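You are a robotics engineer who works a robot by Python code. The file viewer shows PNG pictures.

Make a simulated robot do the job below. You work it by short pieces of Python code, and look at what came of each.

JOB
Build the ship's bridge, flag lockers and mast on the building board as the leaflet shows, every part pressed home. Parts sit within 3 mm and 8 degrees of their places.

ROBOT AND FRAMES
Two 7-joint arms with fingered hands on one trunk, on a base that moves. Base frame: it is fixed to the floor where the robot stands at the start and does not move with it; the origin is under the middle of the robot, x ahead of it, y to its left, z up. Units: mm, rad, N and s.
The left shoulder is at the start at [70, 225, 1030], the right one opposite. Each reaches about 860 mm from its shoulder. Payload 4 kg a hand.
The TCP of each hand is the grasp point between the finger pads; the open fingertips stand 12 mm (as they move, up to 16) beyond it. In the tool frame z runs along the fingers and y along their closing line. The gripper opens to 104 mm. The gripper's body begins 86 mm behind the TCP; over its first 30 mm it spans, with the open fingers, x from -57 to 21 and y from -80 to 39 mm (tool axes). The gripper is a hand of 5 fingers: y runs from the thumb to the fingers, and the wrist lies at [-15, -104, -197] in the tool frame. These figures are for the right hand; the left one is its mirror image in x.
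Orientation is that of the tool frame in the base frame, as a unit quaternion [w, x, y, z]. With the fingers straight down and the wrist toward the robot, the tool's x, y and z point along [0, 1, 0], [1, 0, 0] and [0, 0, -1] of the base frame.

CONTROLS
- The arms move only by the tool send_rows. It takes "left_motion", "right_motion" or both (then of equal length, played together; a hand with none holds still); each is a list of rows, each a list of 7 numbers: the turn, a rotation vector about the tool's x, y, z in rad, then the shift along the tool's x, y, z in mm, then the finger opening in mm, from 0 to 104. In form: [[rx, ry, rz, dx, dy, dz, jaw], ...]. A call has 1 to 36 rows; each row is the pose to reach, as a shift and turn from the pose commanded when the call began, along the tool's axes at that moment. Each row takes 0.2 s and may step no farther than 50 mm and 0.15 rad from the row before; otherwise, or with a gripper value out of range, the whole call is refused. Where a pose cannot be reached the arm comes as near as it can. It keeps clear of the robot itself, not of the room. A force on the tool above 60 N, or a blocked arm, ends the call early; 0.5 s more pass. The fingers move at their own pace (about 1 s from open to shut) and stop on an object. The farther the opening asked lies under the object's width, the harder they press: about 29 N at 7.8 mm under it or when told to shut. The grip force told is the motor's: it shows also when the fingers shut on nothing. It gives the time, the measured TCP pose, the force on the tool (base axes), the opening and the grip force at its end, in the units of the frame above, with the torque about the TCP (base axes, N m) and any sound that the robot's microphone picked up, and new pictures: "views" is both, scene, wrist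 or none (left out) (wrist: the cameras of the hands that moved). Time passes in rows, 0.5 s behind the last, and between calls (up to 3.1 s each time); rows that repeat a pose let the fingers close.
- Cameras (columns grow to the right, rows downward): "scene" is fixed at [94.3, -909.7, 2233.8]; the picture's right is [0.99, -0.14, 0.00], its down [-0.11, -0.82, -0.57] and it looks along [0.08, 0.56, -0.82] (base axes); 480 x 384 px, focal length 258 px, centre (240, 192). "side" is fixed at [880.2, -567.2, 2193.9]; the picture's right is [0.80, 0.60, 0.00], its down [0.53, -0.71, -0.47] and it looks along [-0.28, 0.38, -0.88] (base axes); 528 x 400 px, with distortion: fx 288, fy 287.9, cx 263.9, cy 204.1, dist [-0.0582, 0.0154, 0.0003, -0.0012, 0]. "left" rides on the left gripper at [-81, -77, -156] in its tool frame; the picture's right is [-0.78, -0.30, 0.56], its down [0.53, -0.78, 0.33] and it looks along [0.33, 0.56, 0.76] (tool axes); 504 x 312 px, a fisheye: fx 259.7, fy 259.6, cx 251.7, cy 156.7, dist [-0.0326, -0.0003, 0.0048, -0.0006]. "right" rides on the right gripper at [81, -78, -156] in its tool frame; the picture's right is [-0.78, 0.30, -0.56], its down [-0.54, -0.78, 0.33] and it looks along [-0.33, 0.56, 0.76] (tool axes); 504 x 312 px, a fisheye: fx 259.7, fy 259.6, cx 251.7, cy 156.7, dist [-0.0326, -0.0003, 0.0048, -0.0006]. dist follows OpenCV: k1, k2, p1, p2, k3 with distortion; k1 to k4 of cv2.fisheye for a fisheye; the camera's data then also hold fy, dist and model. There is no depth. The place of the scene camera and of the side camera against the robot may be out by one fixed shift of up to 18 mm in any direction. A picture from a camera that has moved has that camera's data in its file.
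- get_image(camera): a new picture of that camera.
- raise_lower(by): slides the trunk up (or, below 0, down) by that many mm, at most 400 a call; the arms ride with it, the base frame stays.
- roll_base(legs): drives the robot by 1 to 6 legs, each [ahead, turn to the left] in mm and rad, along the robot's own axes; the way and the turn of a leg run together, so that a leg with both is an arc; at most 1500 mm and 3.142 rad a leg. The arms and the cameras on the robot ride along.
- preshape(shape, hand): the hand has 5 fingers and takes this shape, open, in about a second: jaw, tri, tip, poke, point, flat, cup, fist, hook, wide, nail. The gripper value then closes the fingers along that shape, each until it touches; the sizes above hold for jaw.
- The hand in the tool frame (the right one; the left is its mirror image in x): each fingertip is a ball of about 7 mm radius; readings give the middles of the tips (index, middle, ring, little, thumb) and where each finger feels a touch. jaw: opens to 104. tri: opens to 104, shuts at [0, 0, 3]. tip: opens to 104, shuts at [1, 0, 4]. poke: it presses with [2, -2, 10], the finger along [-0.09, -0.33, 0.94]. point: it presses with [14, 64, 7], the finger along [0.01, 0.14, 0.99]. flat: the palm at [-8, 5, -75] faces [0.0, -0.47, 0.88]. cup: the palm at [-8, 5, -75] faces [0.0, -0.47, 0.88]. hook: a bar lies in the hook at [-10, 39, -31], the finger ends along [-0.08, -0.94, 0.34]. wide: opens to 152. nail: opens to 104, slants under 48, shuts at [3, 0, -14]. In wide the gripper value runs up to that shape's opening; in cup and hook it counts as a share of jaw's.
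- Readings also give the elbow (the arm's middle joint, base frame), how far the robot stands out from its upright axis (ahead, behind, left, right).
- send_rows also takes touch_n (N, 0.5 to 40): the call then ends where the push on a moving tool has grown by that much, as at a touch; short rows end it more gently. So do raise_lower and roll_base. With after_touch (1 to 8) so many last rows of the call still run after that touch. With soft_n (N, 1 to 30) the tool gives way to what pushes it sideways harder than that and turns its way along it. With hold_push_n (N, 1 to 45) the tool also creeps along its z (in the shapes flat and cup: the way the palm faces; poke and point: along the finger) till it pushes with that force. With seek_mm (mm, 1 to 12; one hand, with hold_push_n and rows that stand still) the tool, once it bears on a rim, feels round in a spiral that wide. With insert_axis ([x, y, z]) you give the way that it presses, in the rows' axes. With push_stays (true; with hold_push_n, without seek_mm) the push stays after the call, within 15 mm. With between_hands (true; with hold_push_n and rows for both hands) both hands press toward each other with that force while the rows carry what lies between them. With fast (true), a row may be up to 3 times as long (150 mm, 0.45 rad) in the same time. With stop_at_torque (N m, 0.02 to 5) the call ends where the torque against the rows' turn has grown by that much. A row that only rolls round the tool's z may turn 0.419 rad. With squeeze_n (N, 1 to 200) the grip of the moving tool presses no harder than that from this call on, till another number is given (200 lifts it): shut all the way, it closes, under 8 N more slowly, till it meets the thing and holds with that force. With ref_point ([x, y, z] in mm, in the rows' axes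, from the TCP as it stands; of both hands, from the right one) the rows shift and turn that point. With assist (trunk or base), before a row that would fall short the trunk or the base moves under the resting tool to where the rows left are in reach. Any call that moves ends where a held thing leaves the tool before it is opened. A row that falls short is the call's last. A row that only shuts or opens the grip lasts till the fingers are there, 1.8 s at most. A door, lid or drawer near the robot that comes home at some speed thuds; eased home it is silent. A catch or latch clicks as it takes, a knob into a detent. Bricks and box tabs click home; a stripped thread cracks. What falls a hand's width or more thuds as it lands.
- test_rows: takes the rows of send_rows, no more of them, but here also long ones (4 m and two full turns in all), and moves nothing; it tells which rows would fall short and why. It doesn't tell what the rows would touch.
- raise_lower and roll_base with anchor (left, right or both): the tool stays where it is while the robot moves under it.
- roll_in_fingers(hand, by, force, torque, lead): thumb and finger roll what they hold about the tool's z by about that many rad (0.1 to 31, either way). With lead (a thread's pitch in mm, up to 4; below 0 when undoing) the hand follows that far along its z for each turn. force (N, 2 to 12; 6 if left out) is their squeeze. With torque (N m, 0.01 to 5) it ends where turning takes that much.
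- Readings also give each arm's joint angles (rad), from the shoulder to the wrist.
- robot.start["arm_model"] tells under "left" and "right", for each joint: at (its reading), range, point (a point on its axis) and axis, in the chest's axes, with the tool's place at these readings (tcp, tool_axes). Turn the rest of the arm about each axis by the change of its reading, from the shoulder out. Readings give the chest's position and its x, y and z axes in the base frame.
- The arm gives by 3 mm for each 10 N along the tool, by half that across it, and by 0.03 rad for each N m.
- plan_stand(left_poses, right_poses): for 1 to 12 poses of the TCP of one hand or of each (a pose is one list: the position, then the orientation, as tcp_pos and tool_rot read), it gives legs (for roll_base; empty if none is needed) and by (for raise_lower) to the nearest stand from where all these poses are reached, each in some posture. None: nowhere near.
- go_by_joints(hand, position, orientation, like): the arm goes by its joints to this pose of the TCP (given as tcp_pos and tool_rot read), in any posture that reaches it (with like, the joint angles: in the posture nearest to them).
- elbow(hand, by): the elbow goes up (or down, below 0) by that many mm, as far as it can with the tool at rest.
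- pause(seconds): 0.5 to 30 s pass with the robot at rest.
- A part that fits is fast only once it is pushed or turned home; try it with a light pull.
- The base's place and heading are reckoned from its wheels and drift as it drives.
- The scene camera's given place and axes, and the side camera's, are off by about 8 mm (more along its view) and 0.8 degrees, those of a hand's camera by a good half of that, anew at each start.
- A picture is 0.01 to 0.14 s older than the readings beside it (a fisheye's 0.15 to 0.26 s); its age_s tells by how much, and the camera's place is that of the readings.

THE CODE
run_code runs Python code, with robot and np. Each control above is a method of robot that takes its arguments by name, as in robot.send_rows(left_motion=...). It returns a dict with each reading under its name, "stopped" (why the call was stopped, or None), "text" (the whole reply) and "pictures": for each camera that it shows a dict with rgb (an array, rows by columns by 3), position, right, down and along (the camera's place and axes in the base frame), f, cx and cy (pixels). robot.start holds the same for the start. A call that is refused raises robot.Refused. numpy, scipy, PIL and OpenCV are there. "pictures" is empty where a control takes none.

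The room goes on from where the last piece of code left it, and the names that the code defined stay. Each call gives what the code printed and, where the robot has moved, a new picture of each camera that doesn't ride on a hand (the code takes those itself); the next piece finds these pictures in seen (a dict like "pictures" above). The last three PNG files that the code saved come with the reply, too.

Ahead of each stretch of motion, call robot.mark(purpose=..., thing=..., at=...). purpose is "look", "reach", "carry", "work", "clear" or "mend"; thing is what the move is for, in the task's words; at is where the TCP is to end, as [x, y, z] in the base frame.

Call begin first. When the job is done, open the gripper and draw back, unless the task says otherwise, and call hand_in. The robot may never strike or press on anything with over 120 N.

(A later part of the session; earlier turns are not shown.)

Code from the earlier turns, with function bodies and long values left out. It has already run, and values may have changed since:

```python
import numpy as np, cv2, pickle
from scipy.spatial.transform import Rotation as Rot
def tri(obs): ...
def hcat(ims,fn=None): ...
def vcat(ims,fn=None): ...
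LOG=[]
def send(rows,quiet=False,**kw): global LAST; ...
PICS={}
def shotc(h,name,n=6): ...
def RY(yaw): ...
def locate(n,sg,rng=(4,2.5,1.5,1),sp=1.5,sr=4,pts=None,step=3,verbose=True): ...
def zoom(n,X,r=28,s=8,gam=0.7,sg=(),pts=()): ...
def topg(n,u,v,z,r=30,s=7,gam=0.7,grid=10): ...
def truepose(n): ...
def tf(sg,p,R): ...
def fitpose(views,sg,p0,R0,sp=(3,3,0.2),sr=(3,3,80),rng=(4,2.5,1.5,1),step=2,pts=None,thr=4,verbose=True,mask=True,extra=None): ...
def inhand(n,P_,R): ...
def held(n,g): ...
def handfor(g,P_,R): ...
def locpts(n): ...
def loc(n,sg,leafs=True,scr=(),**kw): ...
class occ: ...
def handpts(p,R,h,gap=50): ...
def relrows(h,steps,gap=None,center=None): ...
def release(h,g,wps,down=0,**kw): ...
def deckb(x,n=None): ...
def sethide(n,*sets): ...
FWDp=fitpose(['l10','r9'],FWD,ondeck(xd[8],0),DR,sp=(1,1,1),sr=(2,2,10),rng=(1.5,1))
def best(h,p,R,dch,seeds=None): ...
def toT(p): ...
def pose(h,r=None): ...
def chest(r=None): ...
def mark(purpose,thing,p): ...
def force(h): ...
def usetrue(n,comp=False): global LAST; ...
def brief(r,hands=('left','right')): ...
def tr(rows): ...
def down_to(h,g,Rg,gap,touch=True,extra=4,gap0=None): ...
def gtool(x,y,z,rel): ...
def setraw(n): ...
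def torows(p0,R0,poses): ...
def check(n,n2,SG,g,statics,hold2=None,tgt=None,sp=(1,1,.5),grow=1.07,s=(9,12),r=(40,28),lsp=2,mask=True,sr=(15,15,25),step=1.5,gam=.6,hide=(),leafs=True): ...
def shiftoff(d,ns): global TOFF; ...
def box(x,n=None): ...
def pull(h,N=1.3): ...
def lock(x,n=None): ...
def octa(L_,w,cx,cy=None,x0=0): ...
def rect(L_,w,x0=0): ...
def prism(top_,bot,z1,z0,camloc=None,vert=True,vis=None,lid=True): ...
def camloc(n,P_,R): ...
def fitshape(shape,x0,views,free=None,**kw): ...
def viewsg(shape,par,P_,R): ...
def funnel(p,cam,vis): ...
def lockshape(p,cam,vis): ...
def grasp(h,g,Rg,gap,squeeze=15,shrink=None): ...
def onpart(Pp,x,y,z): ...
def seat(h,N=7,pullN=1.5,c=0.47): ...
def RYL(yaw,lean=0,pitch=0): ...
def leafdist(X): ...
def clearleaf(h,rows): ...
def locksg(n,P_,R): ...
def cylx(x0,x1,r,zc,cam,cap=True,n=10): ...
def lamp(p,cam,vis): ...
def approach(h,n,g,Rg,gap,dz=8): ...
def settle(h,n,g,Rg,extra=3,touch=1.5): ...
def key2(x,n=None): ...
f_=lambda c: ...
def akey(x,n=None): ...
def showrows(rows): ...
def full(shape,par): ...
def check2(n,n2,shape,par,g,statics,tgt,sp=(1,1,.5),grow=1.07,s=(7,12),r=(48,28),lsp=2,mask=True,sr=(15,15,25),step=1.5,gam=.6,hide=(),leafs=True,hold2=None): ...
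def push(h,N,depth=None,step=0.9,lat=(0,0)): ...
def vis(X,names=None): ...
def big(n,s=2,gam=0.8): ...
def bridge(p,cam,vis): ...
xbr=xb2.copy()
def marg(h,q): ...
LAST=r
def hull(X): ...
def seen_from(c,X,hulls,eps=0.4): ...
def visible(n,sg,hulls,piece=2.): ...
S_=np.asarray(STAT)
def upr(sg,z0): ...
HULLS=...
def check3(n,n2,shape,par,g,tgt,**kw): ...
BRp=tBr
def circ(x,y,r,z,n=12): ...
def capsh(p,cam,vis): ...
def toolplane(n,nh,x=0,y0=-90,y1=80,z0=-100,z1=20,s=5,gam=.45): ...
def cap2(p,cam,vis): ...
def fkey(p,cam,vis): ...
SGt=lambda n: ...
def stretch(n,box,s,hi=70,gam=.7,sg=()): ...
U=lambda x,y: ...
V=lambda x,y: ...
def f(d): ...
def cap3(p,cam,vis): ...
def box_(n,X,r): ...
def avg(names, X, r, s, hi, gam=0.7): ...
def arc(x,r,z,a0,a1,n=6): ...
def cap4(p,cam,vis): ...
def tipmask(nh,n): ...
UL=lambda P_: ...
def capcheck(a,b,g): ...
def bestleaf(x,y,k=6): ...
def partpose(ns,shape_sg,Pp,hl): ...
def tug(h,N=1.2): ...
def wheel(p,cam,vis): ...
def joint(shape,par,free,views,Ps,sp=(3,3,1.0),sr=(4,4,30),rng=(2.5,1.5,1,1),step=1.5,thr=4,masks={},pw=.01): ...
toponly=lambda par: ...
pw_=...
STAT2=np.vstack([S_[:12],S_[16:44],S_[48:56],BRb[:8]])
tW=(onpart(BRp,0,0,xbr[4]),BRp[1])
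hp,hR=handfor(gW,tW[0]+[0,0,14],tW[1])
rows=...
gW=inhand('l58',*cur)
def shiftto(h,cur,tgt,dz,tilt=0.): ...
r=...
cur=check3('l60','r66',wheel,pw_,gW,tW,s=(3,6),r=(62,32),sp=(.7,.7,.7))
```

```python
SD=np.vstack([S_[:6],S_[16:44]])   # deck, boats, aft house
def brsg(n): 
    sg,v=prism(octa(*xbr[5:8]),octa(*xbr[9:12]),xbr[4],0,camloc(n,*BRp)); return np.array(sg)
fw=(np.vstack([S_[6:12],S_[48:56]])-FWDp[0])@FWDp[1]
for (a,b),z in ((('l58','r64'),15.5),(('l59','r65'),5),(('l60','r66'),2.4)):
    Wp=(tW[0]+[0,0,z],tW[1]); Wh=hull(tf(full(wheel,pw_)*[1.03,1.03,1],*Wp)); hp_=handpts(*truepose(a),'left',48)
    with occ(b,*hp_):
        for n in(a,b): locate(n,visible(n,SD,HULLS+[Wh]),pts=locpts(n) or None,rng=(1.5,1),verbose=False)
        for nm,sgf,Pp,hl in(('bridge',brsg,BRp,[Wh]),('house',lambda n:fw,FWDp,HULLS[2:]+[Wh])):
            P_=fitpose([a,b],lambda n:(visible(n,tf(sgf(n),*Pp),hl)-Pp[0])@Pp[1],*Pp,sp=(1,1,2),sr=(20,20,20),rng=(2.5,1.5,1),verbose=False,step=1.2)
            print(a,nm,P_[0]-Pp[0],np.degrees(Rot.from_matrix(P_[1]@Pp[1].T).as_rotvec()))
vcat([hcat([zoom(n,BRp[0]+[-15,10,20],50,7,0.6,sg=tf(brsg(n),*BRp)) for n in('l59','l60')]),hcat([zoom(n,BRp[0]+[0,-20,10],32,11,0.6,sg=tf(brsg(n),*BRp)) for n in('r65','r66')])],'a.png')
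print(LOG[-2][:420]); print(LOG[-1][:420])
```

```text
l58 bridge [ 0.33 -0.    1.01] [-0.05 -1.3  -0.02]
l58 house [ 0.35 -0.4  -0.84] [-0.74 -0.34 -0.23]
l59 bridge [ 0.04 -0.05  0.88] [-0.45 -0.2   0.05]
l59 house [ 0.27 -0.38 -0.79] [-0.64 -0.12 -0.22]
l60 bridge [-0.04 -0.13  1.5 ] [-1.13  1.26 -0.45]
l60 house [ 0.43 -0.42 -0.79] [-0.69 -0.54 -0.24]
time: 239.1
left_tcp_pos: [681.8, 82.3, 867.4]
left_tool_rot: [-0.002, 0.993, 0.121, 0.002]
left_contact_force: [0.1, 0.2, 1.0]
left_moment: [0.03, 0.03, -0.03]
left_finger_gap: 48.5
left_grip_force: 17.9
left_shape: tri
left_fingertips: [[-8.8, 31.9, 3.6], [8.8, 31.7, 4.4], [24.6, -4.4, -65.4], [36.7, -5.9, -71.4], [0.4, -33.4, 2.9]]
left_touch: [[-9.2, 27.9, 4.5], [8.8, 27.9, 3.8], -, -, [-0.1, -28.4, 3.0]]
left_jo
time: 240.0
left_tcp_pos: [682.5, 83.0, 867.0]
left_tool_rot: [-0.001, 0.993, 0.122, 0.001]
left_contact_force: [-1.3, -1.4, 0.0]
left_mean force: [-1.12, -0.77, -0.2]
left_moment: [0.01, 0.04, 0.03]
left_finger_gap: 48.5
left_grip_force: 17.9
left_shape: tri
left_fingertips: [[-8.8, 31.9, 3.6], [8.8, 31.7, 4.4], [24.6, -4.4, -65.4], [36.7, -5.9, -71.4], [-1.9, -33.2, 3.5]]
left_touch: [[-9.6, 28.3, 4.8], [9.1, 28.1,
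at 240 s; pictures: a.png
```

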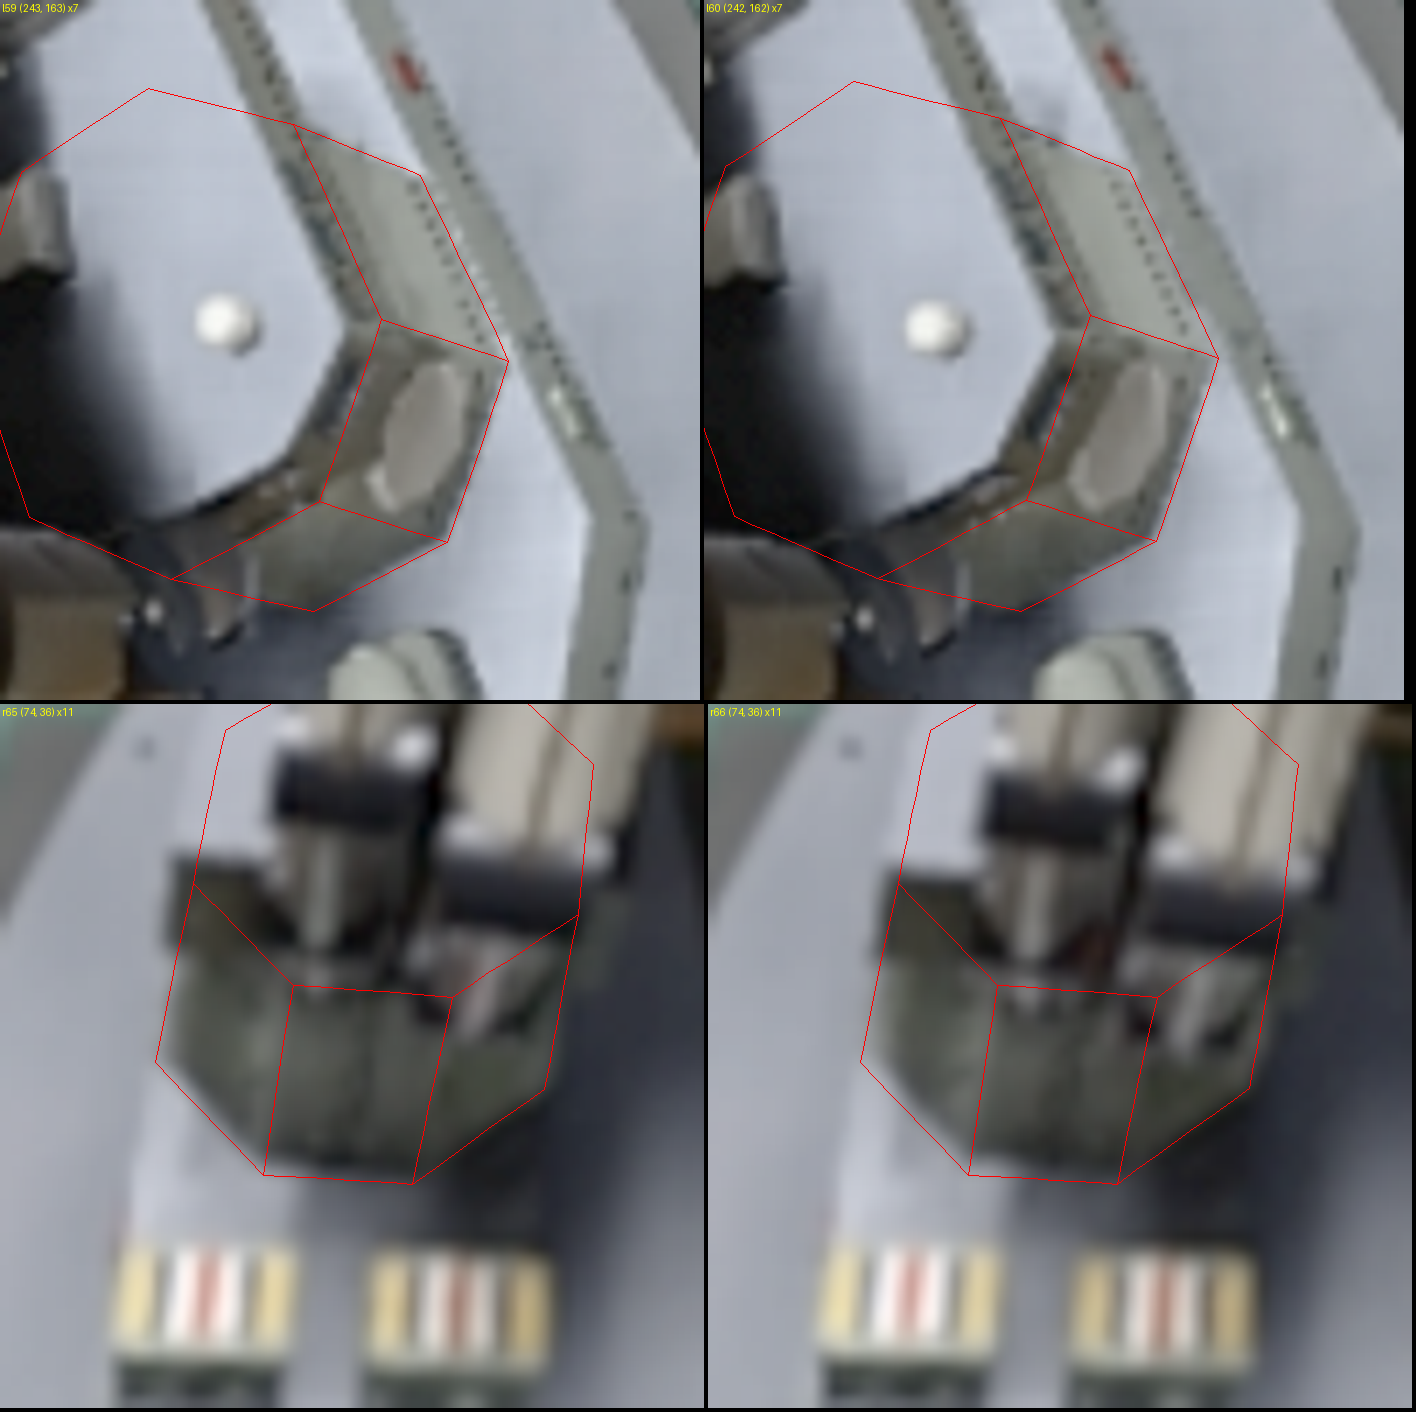

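```python
mark('mend','wheelhouse',pose('left')[0]+[0,0,8])
r=send(relrows('left',[([-0.6,-0.2,z],None) for z in (3,8,10.5,9,7.5,7.5,7.5)]))
shotc('left','l61',8); shotc('right','r67',8)
gW=inhand('l60',*cur)
cur=check3('l61','r67',wheel,pw_,gW,tW,s=(3,6),r=(62,32),sp=(.7,.7,.7))
vcat([hcat([zoom(n,BRp[0]+[-15,10,20],50,7,0.6,sg=tf(brsg(n),*BRp)) for n in('l61',)]+[zoom(n,BRp[0]+[0,-20,10],32,11,0.6,sg=tf(brsg(n),*BRp)) for n in('r67',)])],'b.png')
```

```text
t 241.5 stopped  
  left T [681.01 -97.58 874.  ] ypr [-91.19   0.1    0.13] F [ 0.18  0.68 -0.2 ] Fm [ 0.3   0.07 -0.34] gap 48.4 grip 18.4 q [0.963, 0.826, -1.552, 2.087, 1.225, -0.796, -0.386] 
   touch [[-8.0, 27.7, 3.8], [9.6, 28.6, 4.2], None, None, [0.4, -28.2, 2.3]]
loc l61 leaf 8 screws 5 edges 282 0.13 shift [-2.39 -0.73 -0.32] [ 4.05 -2.1   0.01] tcp true [679.67 -98.09 874.05] read [681.01 -97.58 874.  ] [681.7  -98.04 874.51]
held [-0.04  1.11  9.7 ] [-0.25  1.78  0.22]
pose [676.92 -96.92 861.78] ypr [-0.41  0.44 -0.12] d [  0.54   0.25   0.31   2.62 -23.36   0.5 ] sd [0.15 0.22 0.35 5.76 4.61 3.33] [(143, 0.12)]
off target 1 [ 0.5   1.36 10.01] [-0.1   0.44  0.25]
loc r67 leaf 14 screws 6 edges 328 0.19 shift [-1.04 -0.56 -1.31] [-0.85  1.64  0.2 ] tcp true [ 773.7  -333.93  961.92] read [ 774.06 -334.47  962.3 ] [ 775.02 -333.24  963.43]
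pose [677.08 -97.01 861.55] ypr [-0.41  0.23 -0.06] d [ 0.16 -0.08 -0.23  1.03 -3.66  0.04] sd [0.1  0.15 0.2  5.17 4.42 3.19] [(140, 0.12), (25, 0.25)]
off target 2 [0.66 1.27 9.78] [-0.04  0.23  0.25]
at 242 s; pictures: scene, side, a.png, b.png
```

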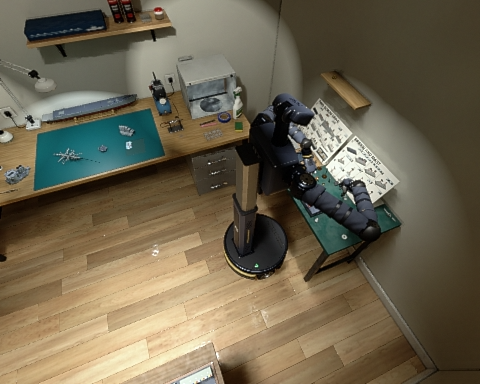

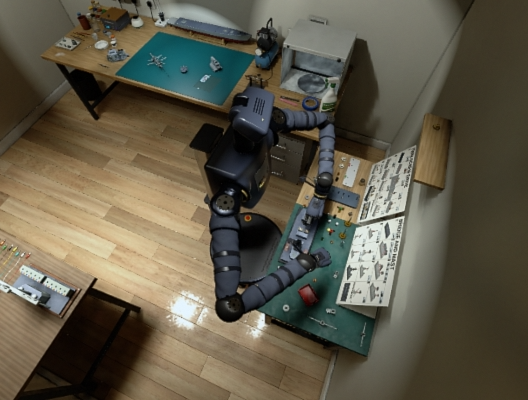

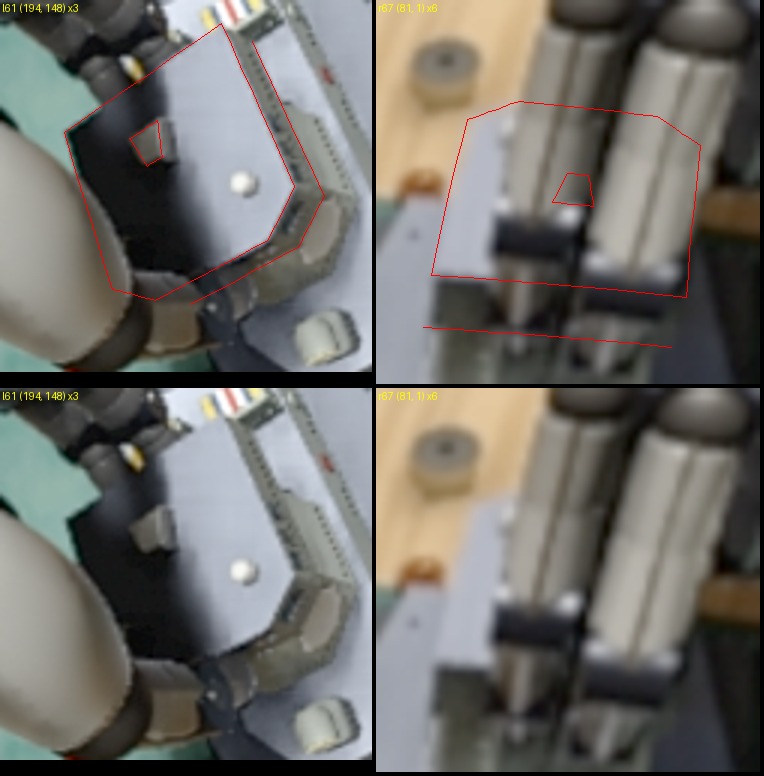

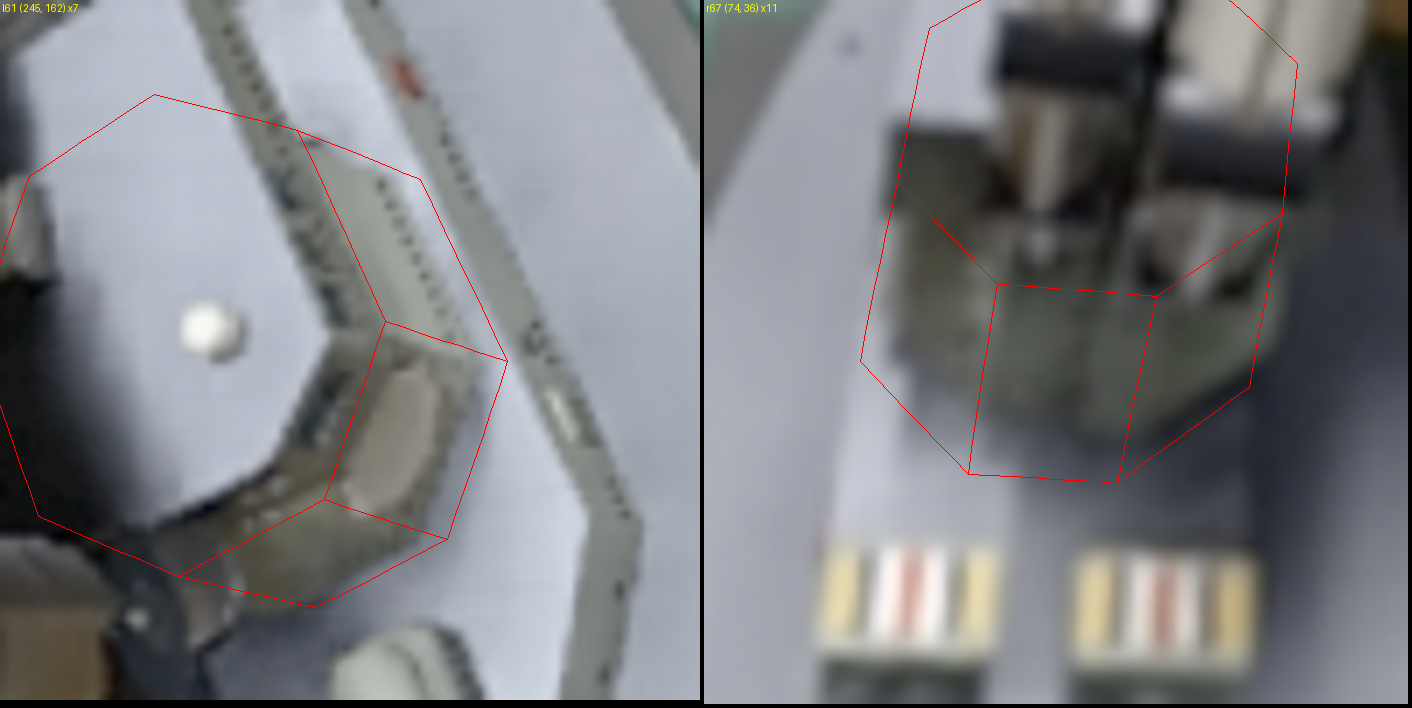

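```python
mark('mend','bridge',pose('left')[0]-[0,0,8])
d=np.array([-0.6,-1.15])
r=send(relrows('left',[(np.r_[d*min(1,(i+1)/2),-z],None) for i,z in enumerate((0.8,2,3.5,5,6.5,8,9.3,10.6,11.9))]),touch_n=3)
shotc('left','l62',8); shotc('right','r68',8)
gW=inhand('l61',*cur)
cur=check3('l62','r68',wheel,pw_,gW,tW,s=(3,6),r=(62,32),sp=(.7,.7,.7))
vcat([hcat([zoom(n,BRp[0]+[-15,10,20],50,6,0.6,sg=tf(brsg(n),*BRp)) for n in('l62',)]+[zoom(n,BRp[0]+[0,-20,10],32,9,0.6,sg=tf(brsg(n),*BRp)) for n in('r68',)])],'a.png')
```

```text
t 243.5 stopped stopped in row 7 (left hand): the force on the tool changed by as much as was asked; the c 
  left T [680.85 -98.58 867.3 ] ypr [-91.19   0.2    0.26] F [-0.37  0.93  1.4 ] Fm  gap 48.0 grip 18.0 q [0.949, 0.817, -1.559, 2.073, 1.21, -0.787, -0.386] 
   touch [[-7.5, 27.7, 3.5], [8.6, 28.5, 4.3], None, None, [0.4, -27.8, 3.1]]
loc l62 leaf 8 screws 5 edges 285 0.16 shift [-1.01 -0.07 -0.81] [ 0.73 -1.89  0.44] tcp true [678.9  -99.7  866.89] read [680.85 -98.58 867.3 ] [679.57 -99.8  867.61]
held [-0.12 -0.33  2.62] [-0.04  0.28  0.21]
pose [676.26 -98.53 854.44] ypr [-0.32  0.62  0.1 ] d [-0.04  0.08  0.05  2.79  5.69  2.31] sd [0.16 0.23 0.37 5.78 4.62 3.3 ] [(141, 0.11)]
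off target 1 [-0.16 -0.25  2.67] [0.12 0.61 0.34]
loc r68 leaf 14 screws 6 edges 327 0.2 shift [-1.03 -0.69 -1.53] [-0.73  1.12 -0.07] tcp true [ 773.57 -333.92  961.88] read [ 773.89 -334.32  962.4 ] [ 774.79 -333.09  963.55]
pose [676.32 -98.54 854.32] ypr [-0.32  0.6   0.16] d [ 0.06 -0.01 -0.12  1.09 -0.32 -0.04] sd [0.1  0.15 0.2  5.24 4.44 3.15] [(140, 0.12), (28, 0.23)]
off target 2 [-0.1  -0.26  2.55] [0.18 0.59 0.34]
at 243 s; pictures: scene, side, a.png
```

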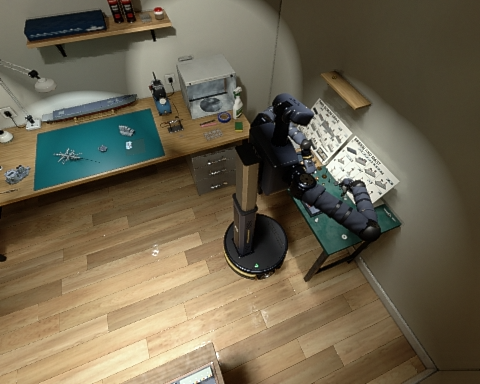

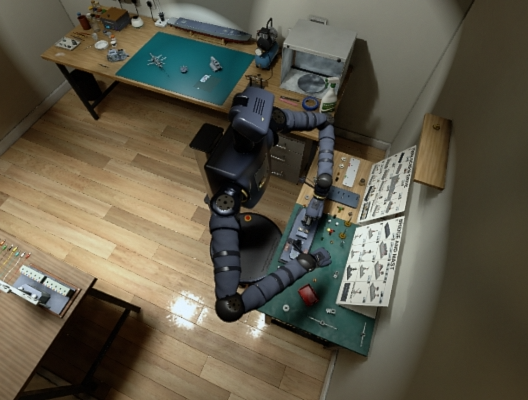

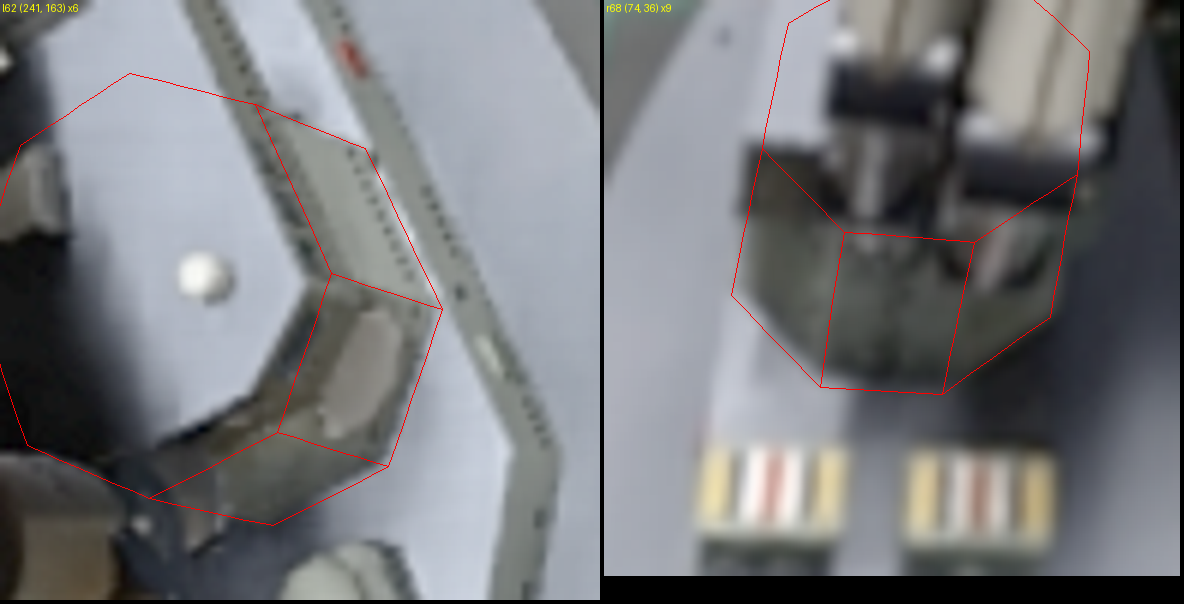

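```python
for (a,b),z in ((('l58','r64'),15.5),(('l59','r65'),5),(('l60','r66'),2.4),(('l61','r67'),9.8),(('l62','r68'),2.5)):
    Wp=(tW[0]+[0,0,z],tW[1]); Wh=hull(tf(full(wheel,pw_)*[1.03,1.03,1],*Wp)); hp_=handpts(*truepose(a),'left',48)
    B0=(BRp[0]+[0,0,7.5*(a=='l61')],BRp[1])
    with occ(b,*hp_):
        for n in(a,b): locate(n,visible(n,np.vstack([SD,S_[6:12],S_[48:56]]),HULLS+[Wh]),pts=locpts(n) or None,rng=(1.5,1),verbose=False)
        P_=fitpose([a,b],lambda n:(visible(n,tf(brsg(n),*B0),[Wh])-B0[0])@B0[1],*B0,sp=(1,1,2),sr=(4,4,20),rng=(2.5,1.5,1),verbose=False,step=1.2)
        W_=fitpose([a,b],viewsg(wheel,pw_,*Wp),*Wp,sp=(1,1,2),sr=(10,10,20),rng=(3,2.5,1.5,1),verbose=False,step=1.2)
    print(a,'bridge',P_[0]-BRp[0],'wheel',W_[0]-tW[0],np.degrees(Rot.from_matrix(W_[1]@tW[1].T).as_rotvec()),'tcp',truepose(a)[0])
```

```text
l58 bridge [ 0.08 -0.    0.89] wheel [-0.38  0.24 15.83] [ 0.27 -0.4   0.27] tcp [678.66 -99.14 880.17]
l59 bridge [0.01 0.06 0.9 ] wheel [-0.51  0.37  5.7 ] [-0.07  0.65  0.08] tcp [679.11 -99.27 869.44]
l60 bridge [0.08 0.05 1.74] wheel [0.38 0.41 2.78] [0.07 1.5  0.3 ] tcp [680.18 -99.04 866.79]
l61 bridge [1.57 0.09 5.88] wheel [0.62 1.24 9.86] [-0.04  0.18  0.28] tcp [679.64 -98.12 874.09]
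l62 bridge [ 0.26 -0.18  1.84] wheel [-0.14 -0.23  2.67] [0.2  0.5  0.36] tcp [678.89 -99.71 866.89]
at 243 s; pictures: none, as the robot has not moved
```

```python
p0,R0=usetrue('l62')
Rg=RY(-0.7); gp=onpart(BRp,0,0,19.5)+Rg@[0,1.0,0]
rows=release('left',66,[(p0+[0,0,24],R0,68),(np.r_[gp[:2],p0[2]+24],Rg,68),(gp+[0,0,14],Rg,68),(gp,Rg,66)],hold=2,blend=6,vmax=30)
tr(rows); showrows(rows)
```

```text
true l62 [678.89 -99.71 866.89] [-91.2    0.22   0.21]
19 rows; every row is in reach
   679   -100    867    -91      0      0     66
   679   -100    883    -91      0      0     67
   679   -100    891    -86      0      0     68
   679   -100    891    -79      0      0     68
   679    -99    891    -71      0      0     68
   678    -99    891    -64      0      0     68
   678    -99    891    -57      0      0     68
   678    -99    891    -49      0      0     68
   678    -99    891    -41      0      0     68
   678    -99    891    -34      0      0     68
   678    -99    891    -27      0      0     68
   678    -99    891    -19      0      0     68
   678    -98    891    -12      0      0     68
   677    -98    891     -4      0      0     68
   677    -98    875     -1      0      0     68
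   677    -98    851     -1      0      0     68
   677    -98    837     -1      0      0     66
   677    -98    837     -1      0      0     66
   677    -98    837     -1      0      0     66
at 243 s; pictures: scene, side
```

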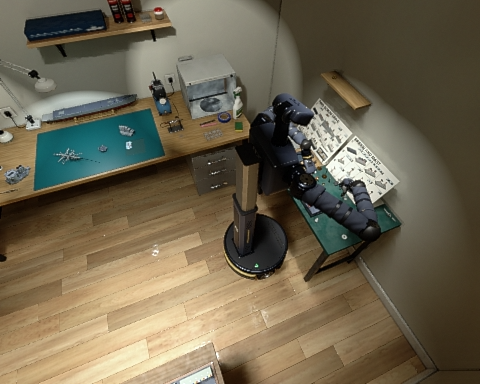

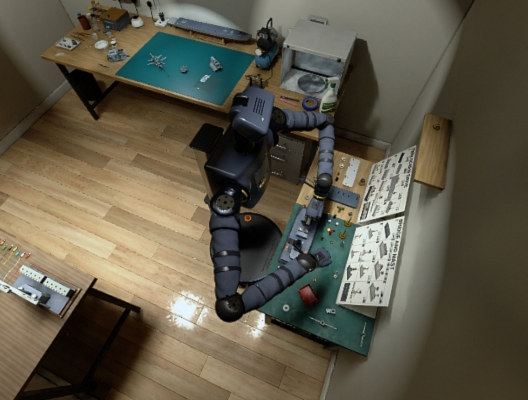

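```python
mark('mend','bridge',gp); r=send(rows)
shotc('left','l63',8); shotc('right','r69',8)
WHb=tf(full(wheel,pw_),tW[0]+[0,0,1.7],tW[1]); HULLS.append(hull(WHb))
loc('l63',visible('l63',STAT2,HULLS),sp=2); print(inhand('l63',*BRp)[0],LAST['left_fingertips'])
hcat([zoom('l63',BRp[0]+[0,0,35],75,5,.6,sg=list(tf(brsg('l63'),*BRp))+list(WHb)),zoom('r69',BRp[0]+[0,0,25],45,8,.6)],'a.png')
```

```text
t 248.6 stopped  
  left T [676.79 -99.03 840.7 ] ypr [-0.5 -0.2  0.3] F [0.24 0.87 7.1 ] Fm [0.52 0.75 7.25] gap 66.5 grip 0.1 q [0.405, 0.541, -1.342, 2.215, -0.122, -1.639, 1.363] 
   touch [None, None, [28.2, 19.5, -28.2], None, None]
loc l63 leaf 6 screws 6 edges 459 0.15 shift [-0.87  0.77  0.63] [ 1.13  0.77 -1.01] tcp true [676.17 -99.19 841.28] read [676.79 -99.03 840.7 ] [ 677.08 -100.06  840.62]
[ 0.83  0.15 23.82] [[-8.0, 40.4, 3.6], [8.8, 39.6, 4.5], [25.4, -6.7, -55.8], [36.7, -9.3, -62.2], [0.3, -40.3, 3.1]]
at 249 s; pictures: scene, side, a.png
```

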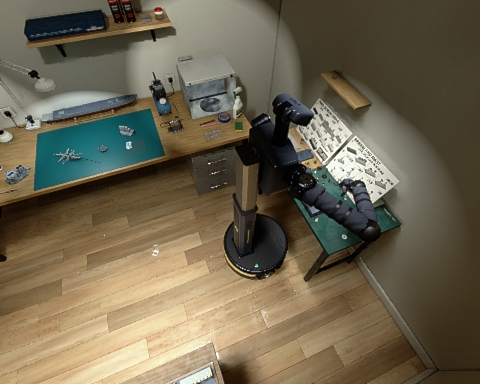

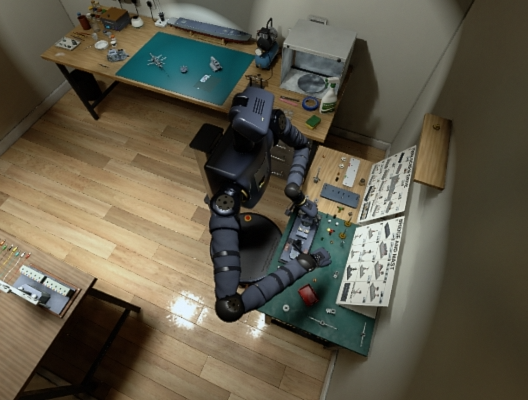

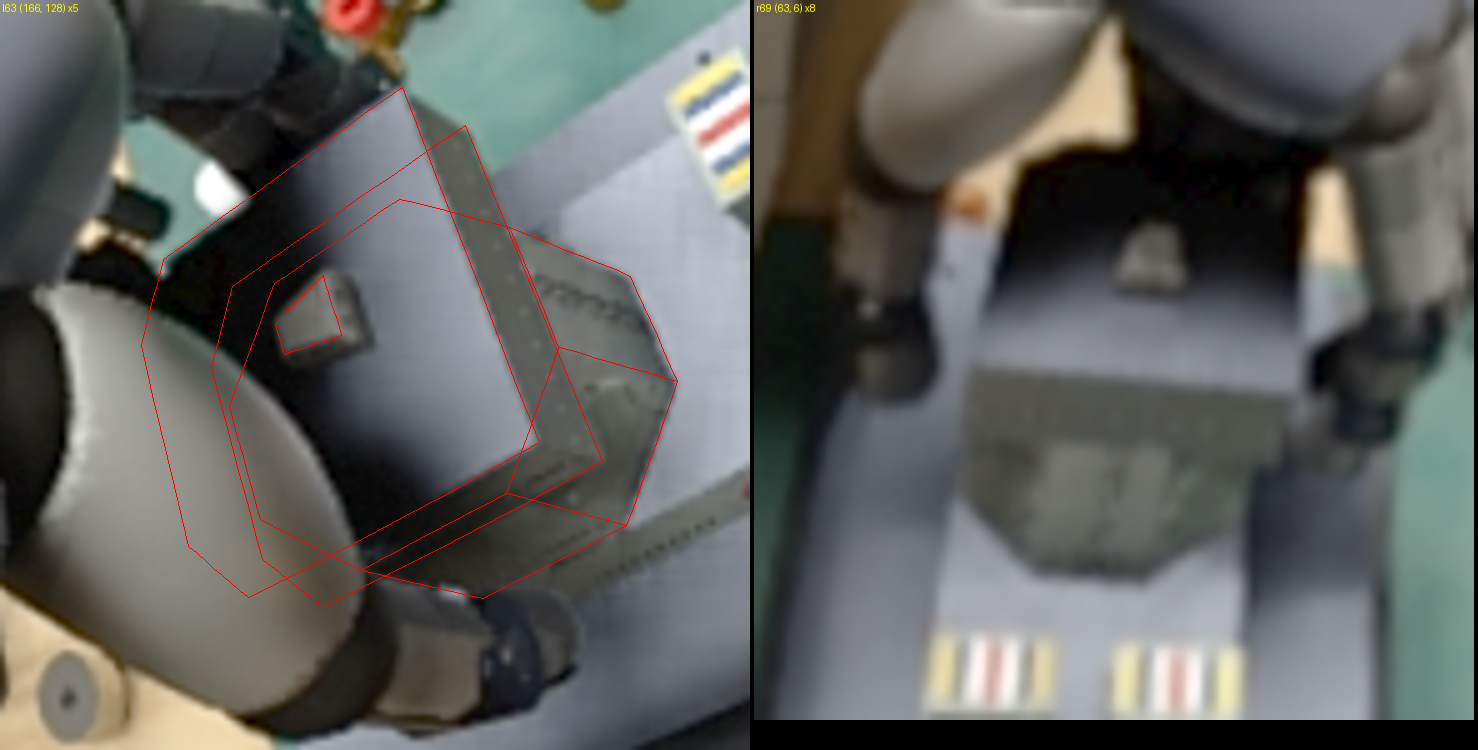

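```python
rv=np.radians([11,0,0])
r=send(relrows('left',[([0.5,0.4,2],rv*.5,66),([1,0.8,1.5],rv,64),([1,0.8,1.5],rv,62)]))
if abs(force('left')[2])<1.5:
    r=send({'left_motion':[[0,0,0,0,0,0,0.]]*2},squeeze_n=16)
shotc('left','l64',8); shotc('right','r70',8)
loc('l64',visible('l64',STAT2,HULLS),sp=2); hp_,hR_=truepose('l64')
print([(BRp[1].T@(hp_+hR_@np.array(t)-BRp[0])).round(1) for t in LAST['left_touch'] if t])
hcat([zoom('l64',BRp[0]+[0,0,35],75,5,.6,sg=list(tf(brsg('l64'),*BRp))+list(WHb)),zoom('r70',BRp[0]+[0,0,25],45,8,.6)],'a.png')
```

```text
t 249.7 stopped  
  left T [678.16 -98.57 841.9 ] ypr [-0.47  0.38 11.01] F [ 0.25 -0.59  0.1 ] Fm  gap 63.3 grip 0.1 q [0.449, 0.426, -1.384, 2.142, -0.15, -1.838, 1.265] 
   touch None
t 251.0 stopped  
  left T [677.89 -98.39 841.7 ] ypr [-0.47  0.38 11.01] F [-0.28  0.49  0.6 ] Fm [0.46 0.12 0.19] gap 46.6 grip 16.0 q [0.449, 0.426, -1.384, 2.142, -0.15, -1.838, 1.265] 
   touch [[-8.1, 26.3, 4.3], [7.8, 25.1, 2.4], None, None, [0.2, -27.8, 2.9]]
loc l64 leaf 6 screws 6 edges 440 0.16 shift [-0.8   0.44 -0.68] [ 0.17  0.63 -0.13] tcp true [677.82 -97.41 840.02] read [677.89 -98.39 841.7 ] [678.7  -97.87 840.74]
[array([ -6.2, -27.7,  16.6]), array([  9.1, -26.5,  21.5]), array([ 1.6, 26.4, 19.9])]
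at 251 s; pictures: scene, side, a.png
```

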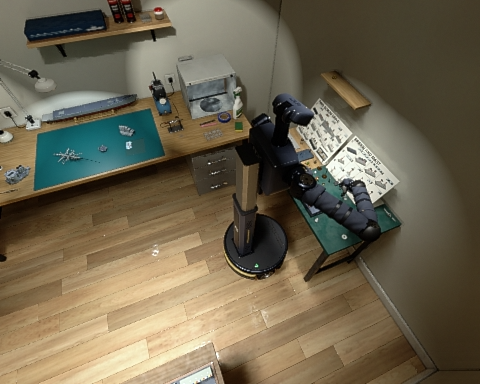

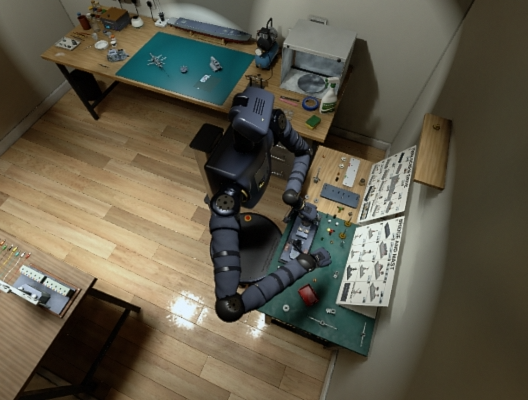

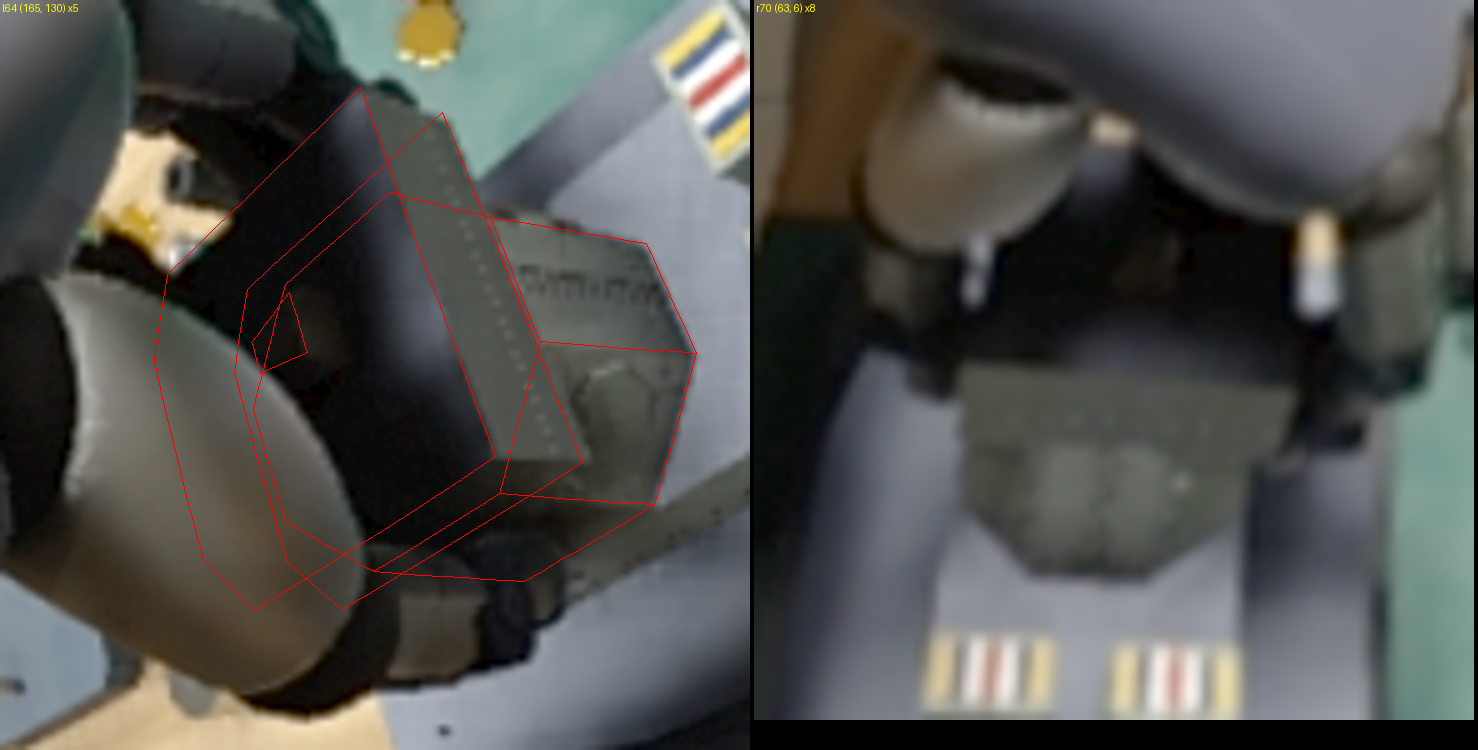

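```python
r=send(relrows('left',[([0,0,-z],None) for z in (1,2,3,4,5,6,7)]),touch_n=5)
```

```text
t 252.2 stopped stopped in row 3 (left hand): the force on the tool changed by as much as was asked; the c HEARD snap
  left T [679.59 -98.24 840.3 ] ypr [-0.39  0.46 10.94] F [-0.28  0.49  0.8 ] Fm  gap 45.3 grip 16.8 q [0.449, 0.424, -1.382, 2.138, -0.15, -1.836, 1.264] 
   touch [[-8.0, 25.0, 3.8], [9.3, 25.1, 3.6], None, None, [-0.3, -27.2, 3.5]]
at 252 s; pictures: scene, side
```

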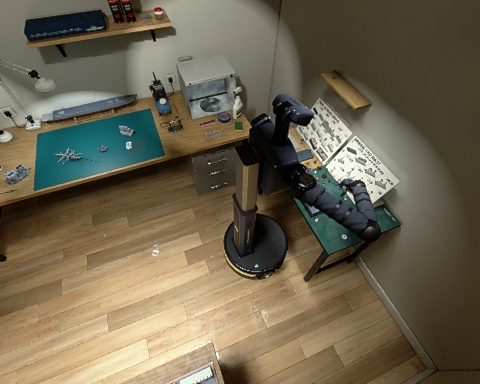

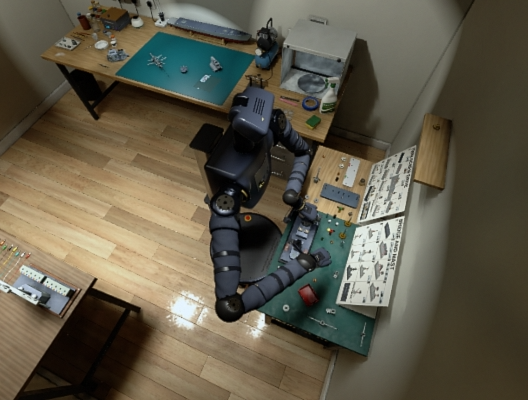

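```python
print(vis((815,-20,770))[:22])
hcat([zoom(n,(812,-22,772),r_,s_,.7) for n,r_,s_ in(('l22',48,8),('l21',42,9))],'a.png')
hcat([zoom(n,(812,-22,772),r_,s_,.7) for n,r_,s_ in(('r40',36,10),('r64',32,11))],'b.png')
hcat([topg('l22',815,-30,765,65,6),topg('r7',815,-30,765,65,6)],'c.png')
```

```text
[('l22', 223, [685, -35, 952]), ('l21', 268, [688, -34, 1006]), ('r7', 298, [597, -31, 973]), ('r8', 298, [597, -31, 974]), ('r6', 300, [597, -31, 977]), ('r5', 307, [598, -30, 987]), ('l14', 309, [733, 11, 1066]), ('l15', 311, [730, 11, 1068]), ('l16', 311, [730, 11, 1068]), ('l17', 311, [730, 11, 1068]), ('r40', 313, [600, 35, 992]), ('r39', 317, [599, 35, 996]), ('r36', 320, [604, 34, 1005]), ('r37', 320, [601, 36, 1001]), ('r38', 320, [601, 36, 1001]), ('l11', 337, [660, 12, 1068]), ('l12', 337, [661, 11, 1068]), ('l13', 338, [660, 11, 1069]), ('l8', 350, [677, 110, 1065]), ('l10', 350, [677, 112, 1065]), ('l7', 351, [676, 111, 1065]), ('l9', 351, [675, 109, 1065])]
at 252 s; pictures: a.png, b.png, c.png
```

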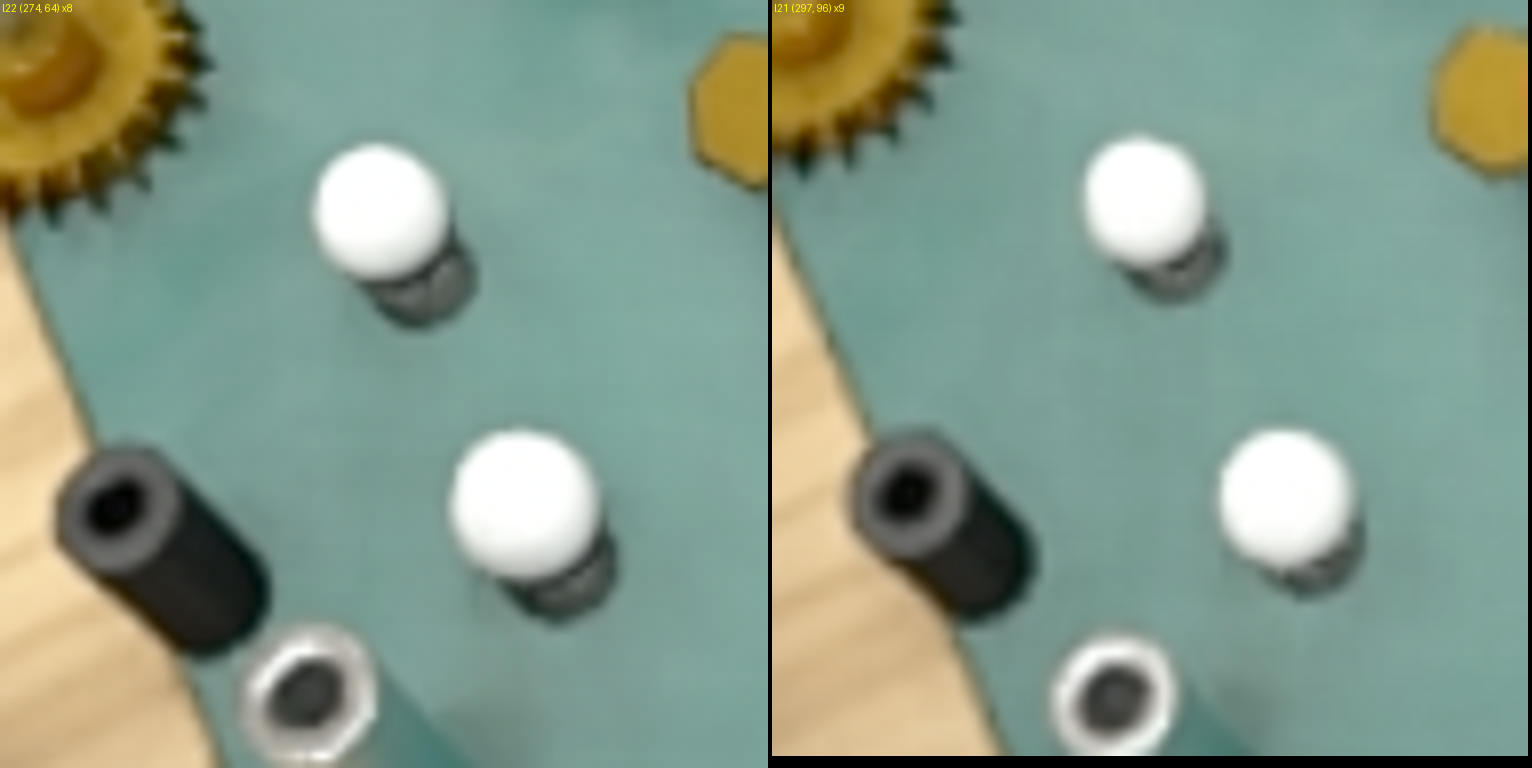

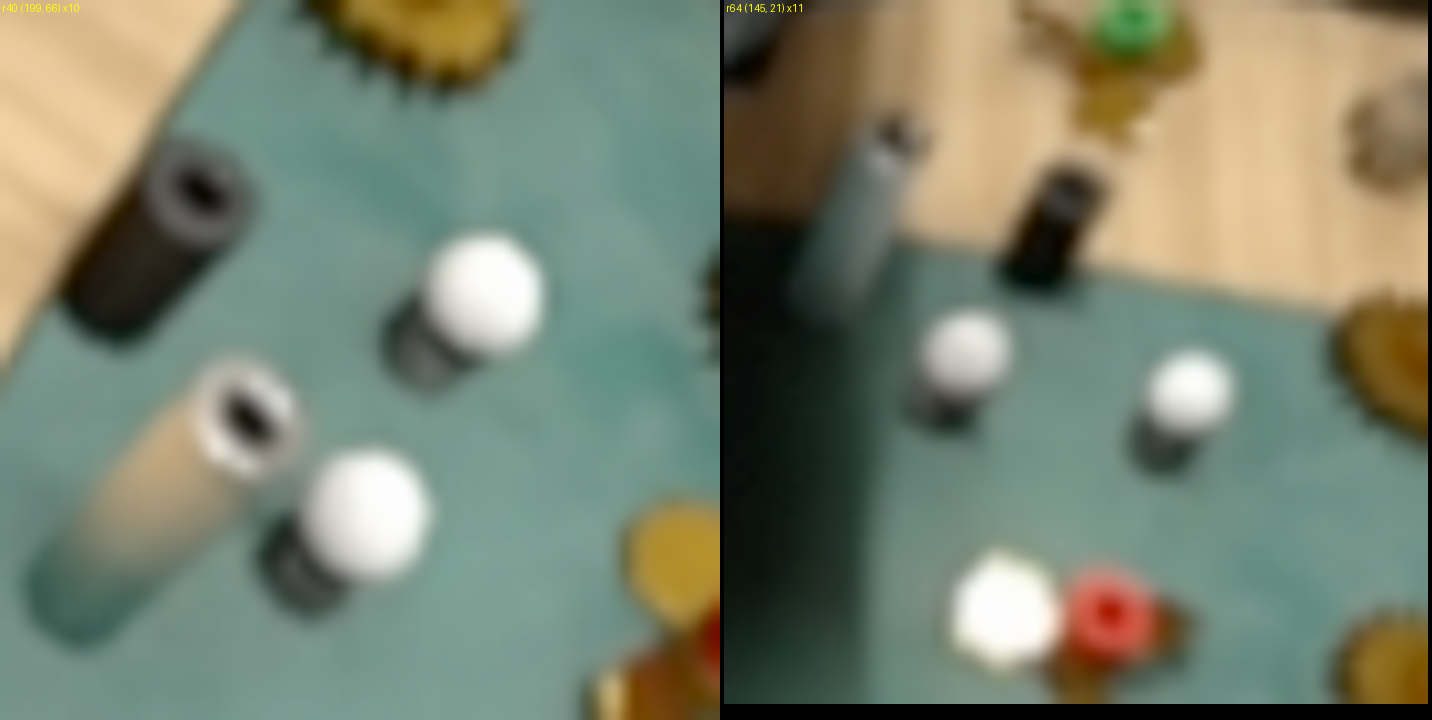

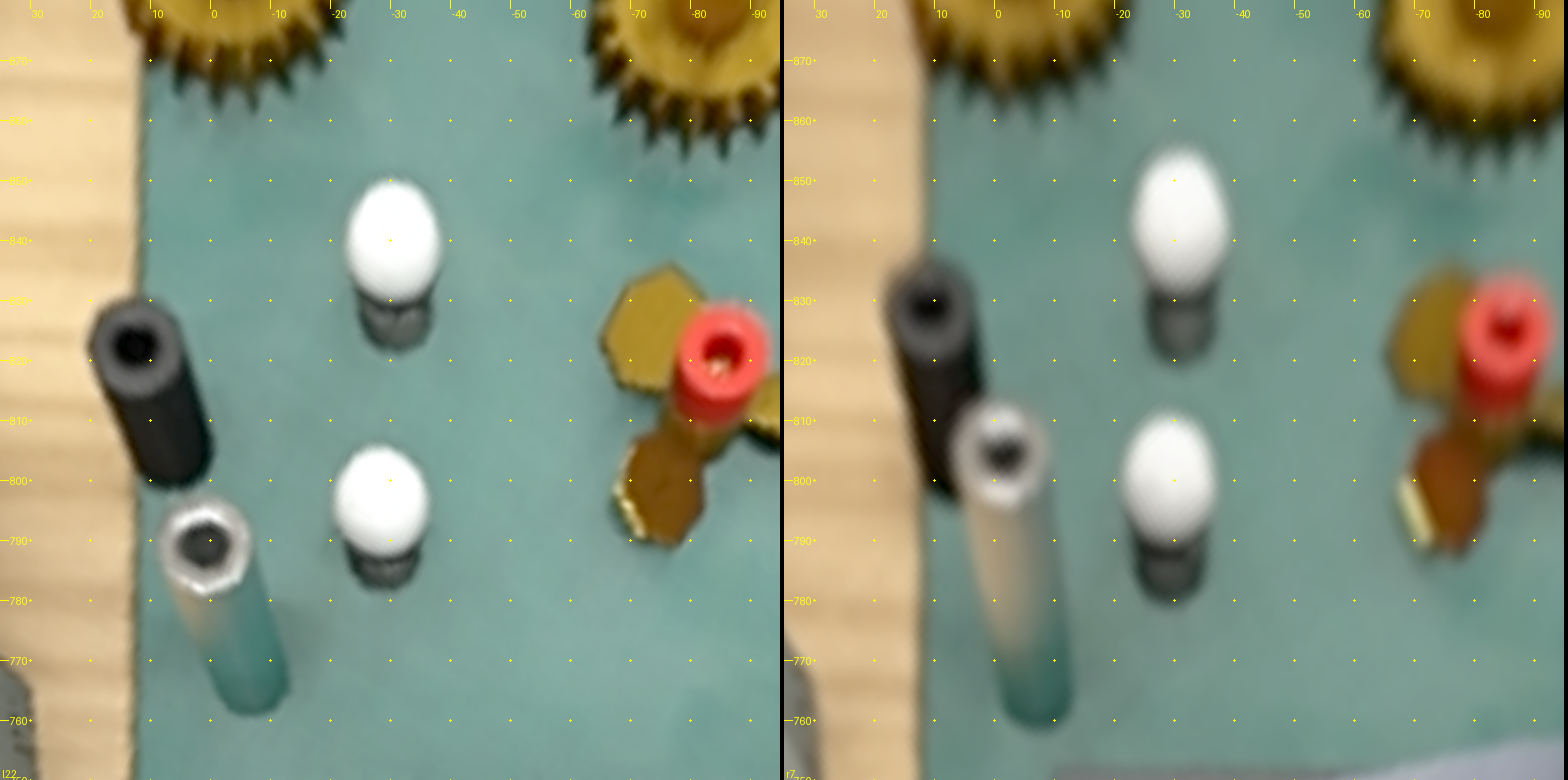

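```python
Z=lambda n,o,s,x,y:(PICS[n],(o[0]+x/s,o[1]+y/s))
for nm,a,b,c_,d in(('A',(380,212),(1143-772,200),(485,293),(1190-724,392)),('B',(524,503),(1285-772,497),(367,514),(966-724,353)),('spacer',(116,508),(907-772,492),(198,190),(1068-724,192)),('tube',(307,697),(1113-772,698),(248,417),(897-724,135))):
    print(nm,tri([Z('l22',(274,64),8,*a),Z('l21',(297,96),9,*b),Z('r40',(199,66),10,*c_),Z('r64',(145,21),11,*d)]))
hcat([zoom('l46',(644,195,778),42,9,.6),zoom('l45',(644,195,778),34,11,.6)],'a.png')
hcat([zoom('l46',(644,192,895),30,12,.6),zoom('l57',(644,195,778),36,10,.6),zoom('l39',(644,195,778),26,14,.6)],'b.png')
```

```text
A (array([830.64, -30.67, 775.82]), [array([-0.3, -0. ]), array([-0. ,  0.1]), array([ 0.1, -0. ]), array([-0. ,  0.1])])
B (array([789.93, -28.82, 775.49]), [array([-0.1,  0.3]), array([0., 0.]), array([ 0.1, -0.1]), array([0.1, 0. ])])
spacer (array([808.41,   7.62, 783.15]), [array([0.3, 0.4]), array([0.2, 0.5]), array([-0. ,  0.2]), array([ 0.7, -0.2])])
tube (array([768.81,  -5.92, 801.52]), [array([-0.4, -0.1]), array([-0.1,  0.2]), array([ 0.2, -0.1]), array([-0.1,  0.2])])
at 252 s; pictures: a.png
```

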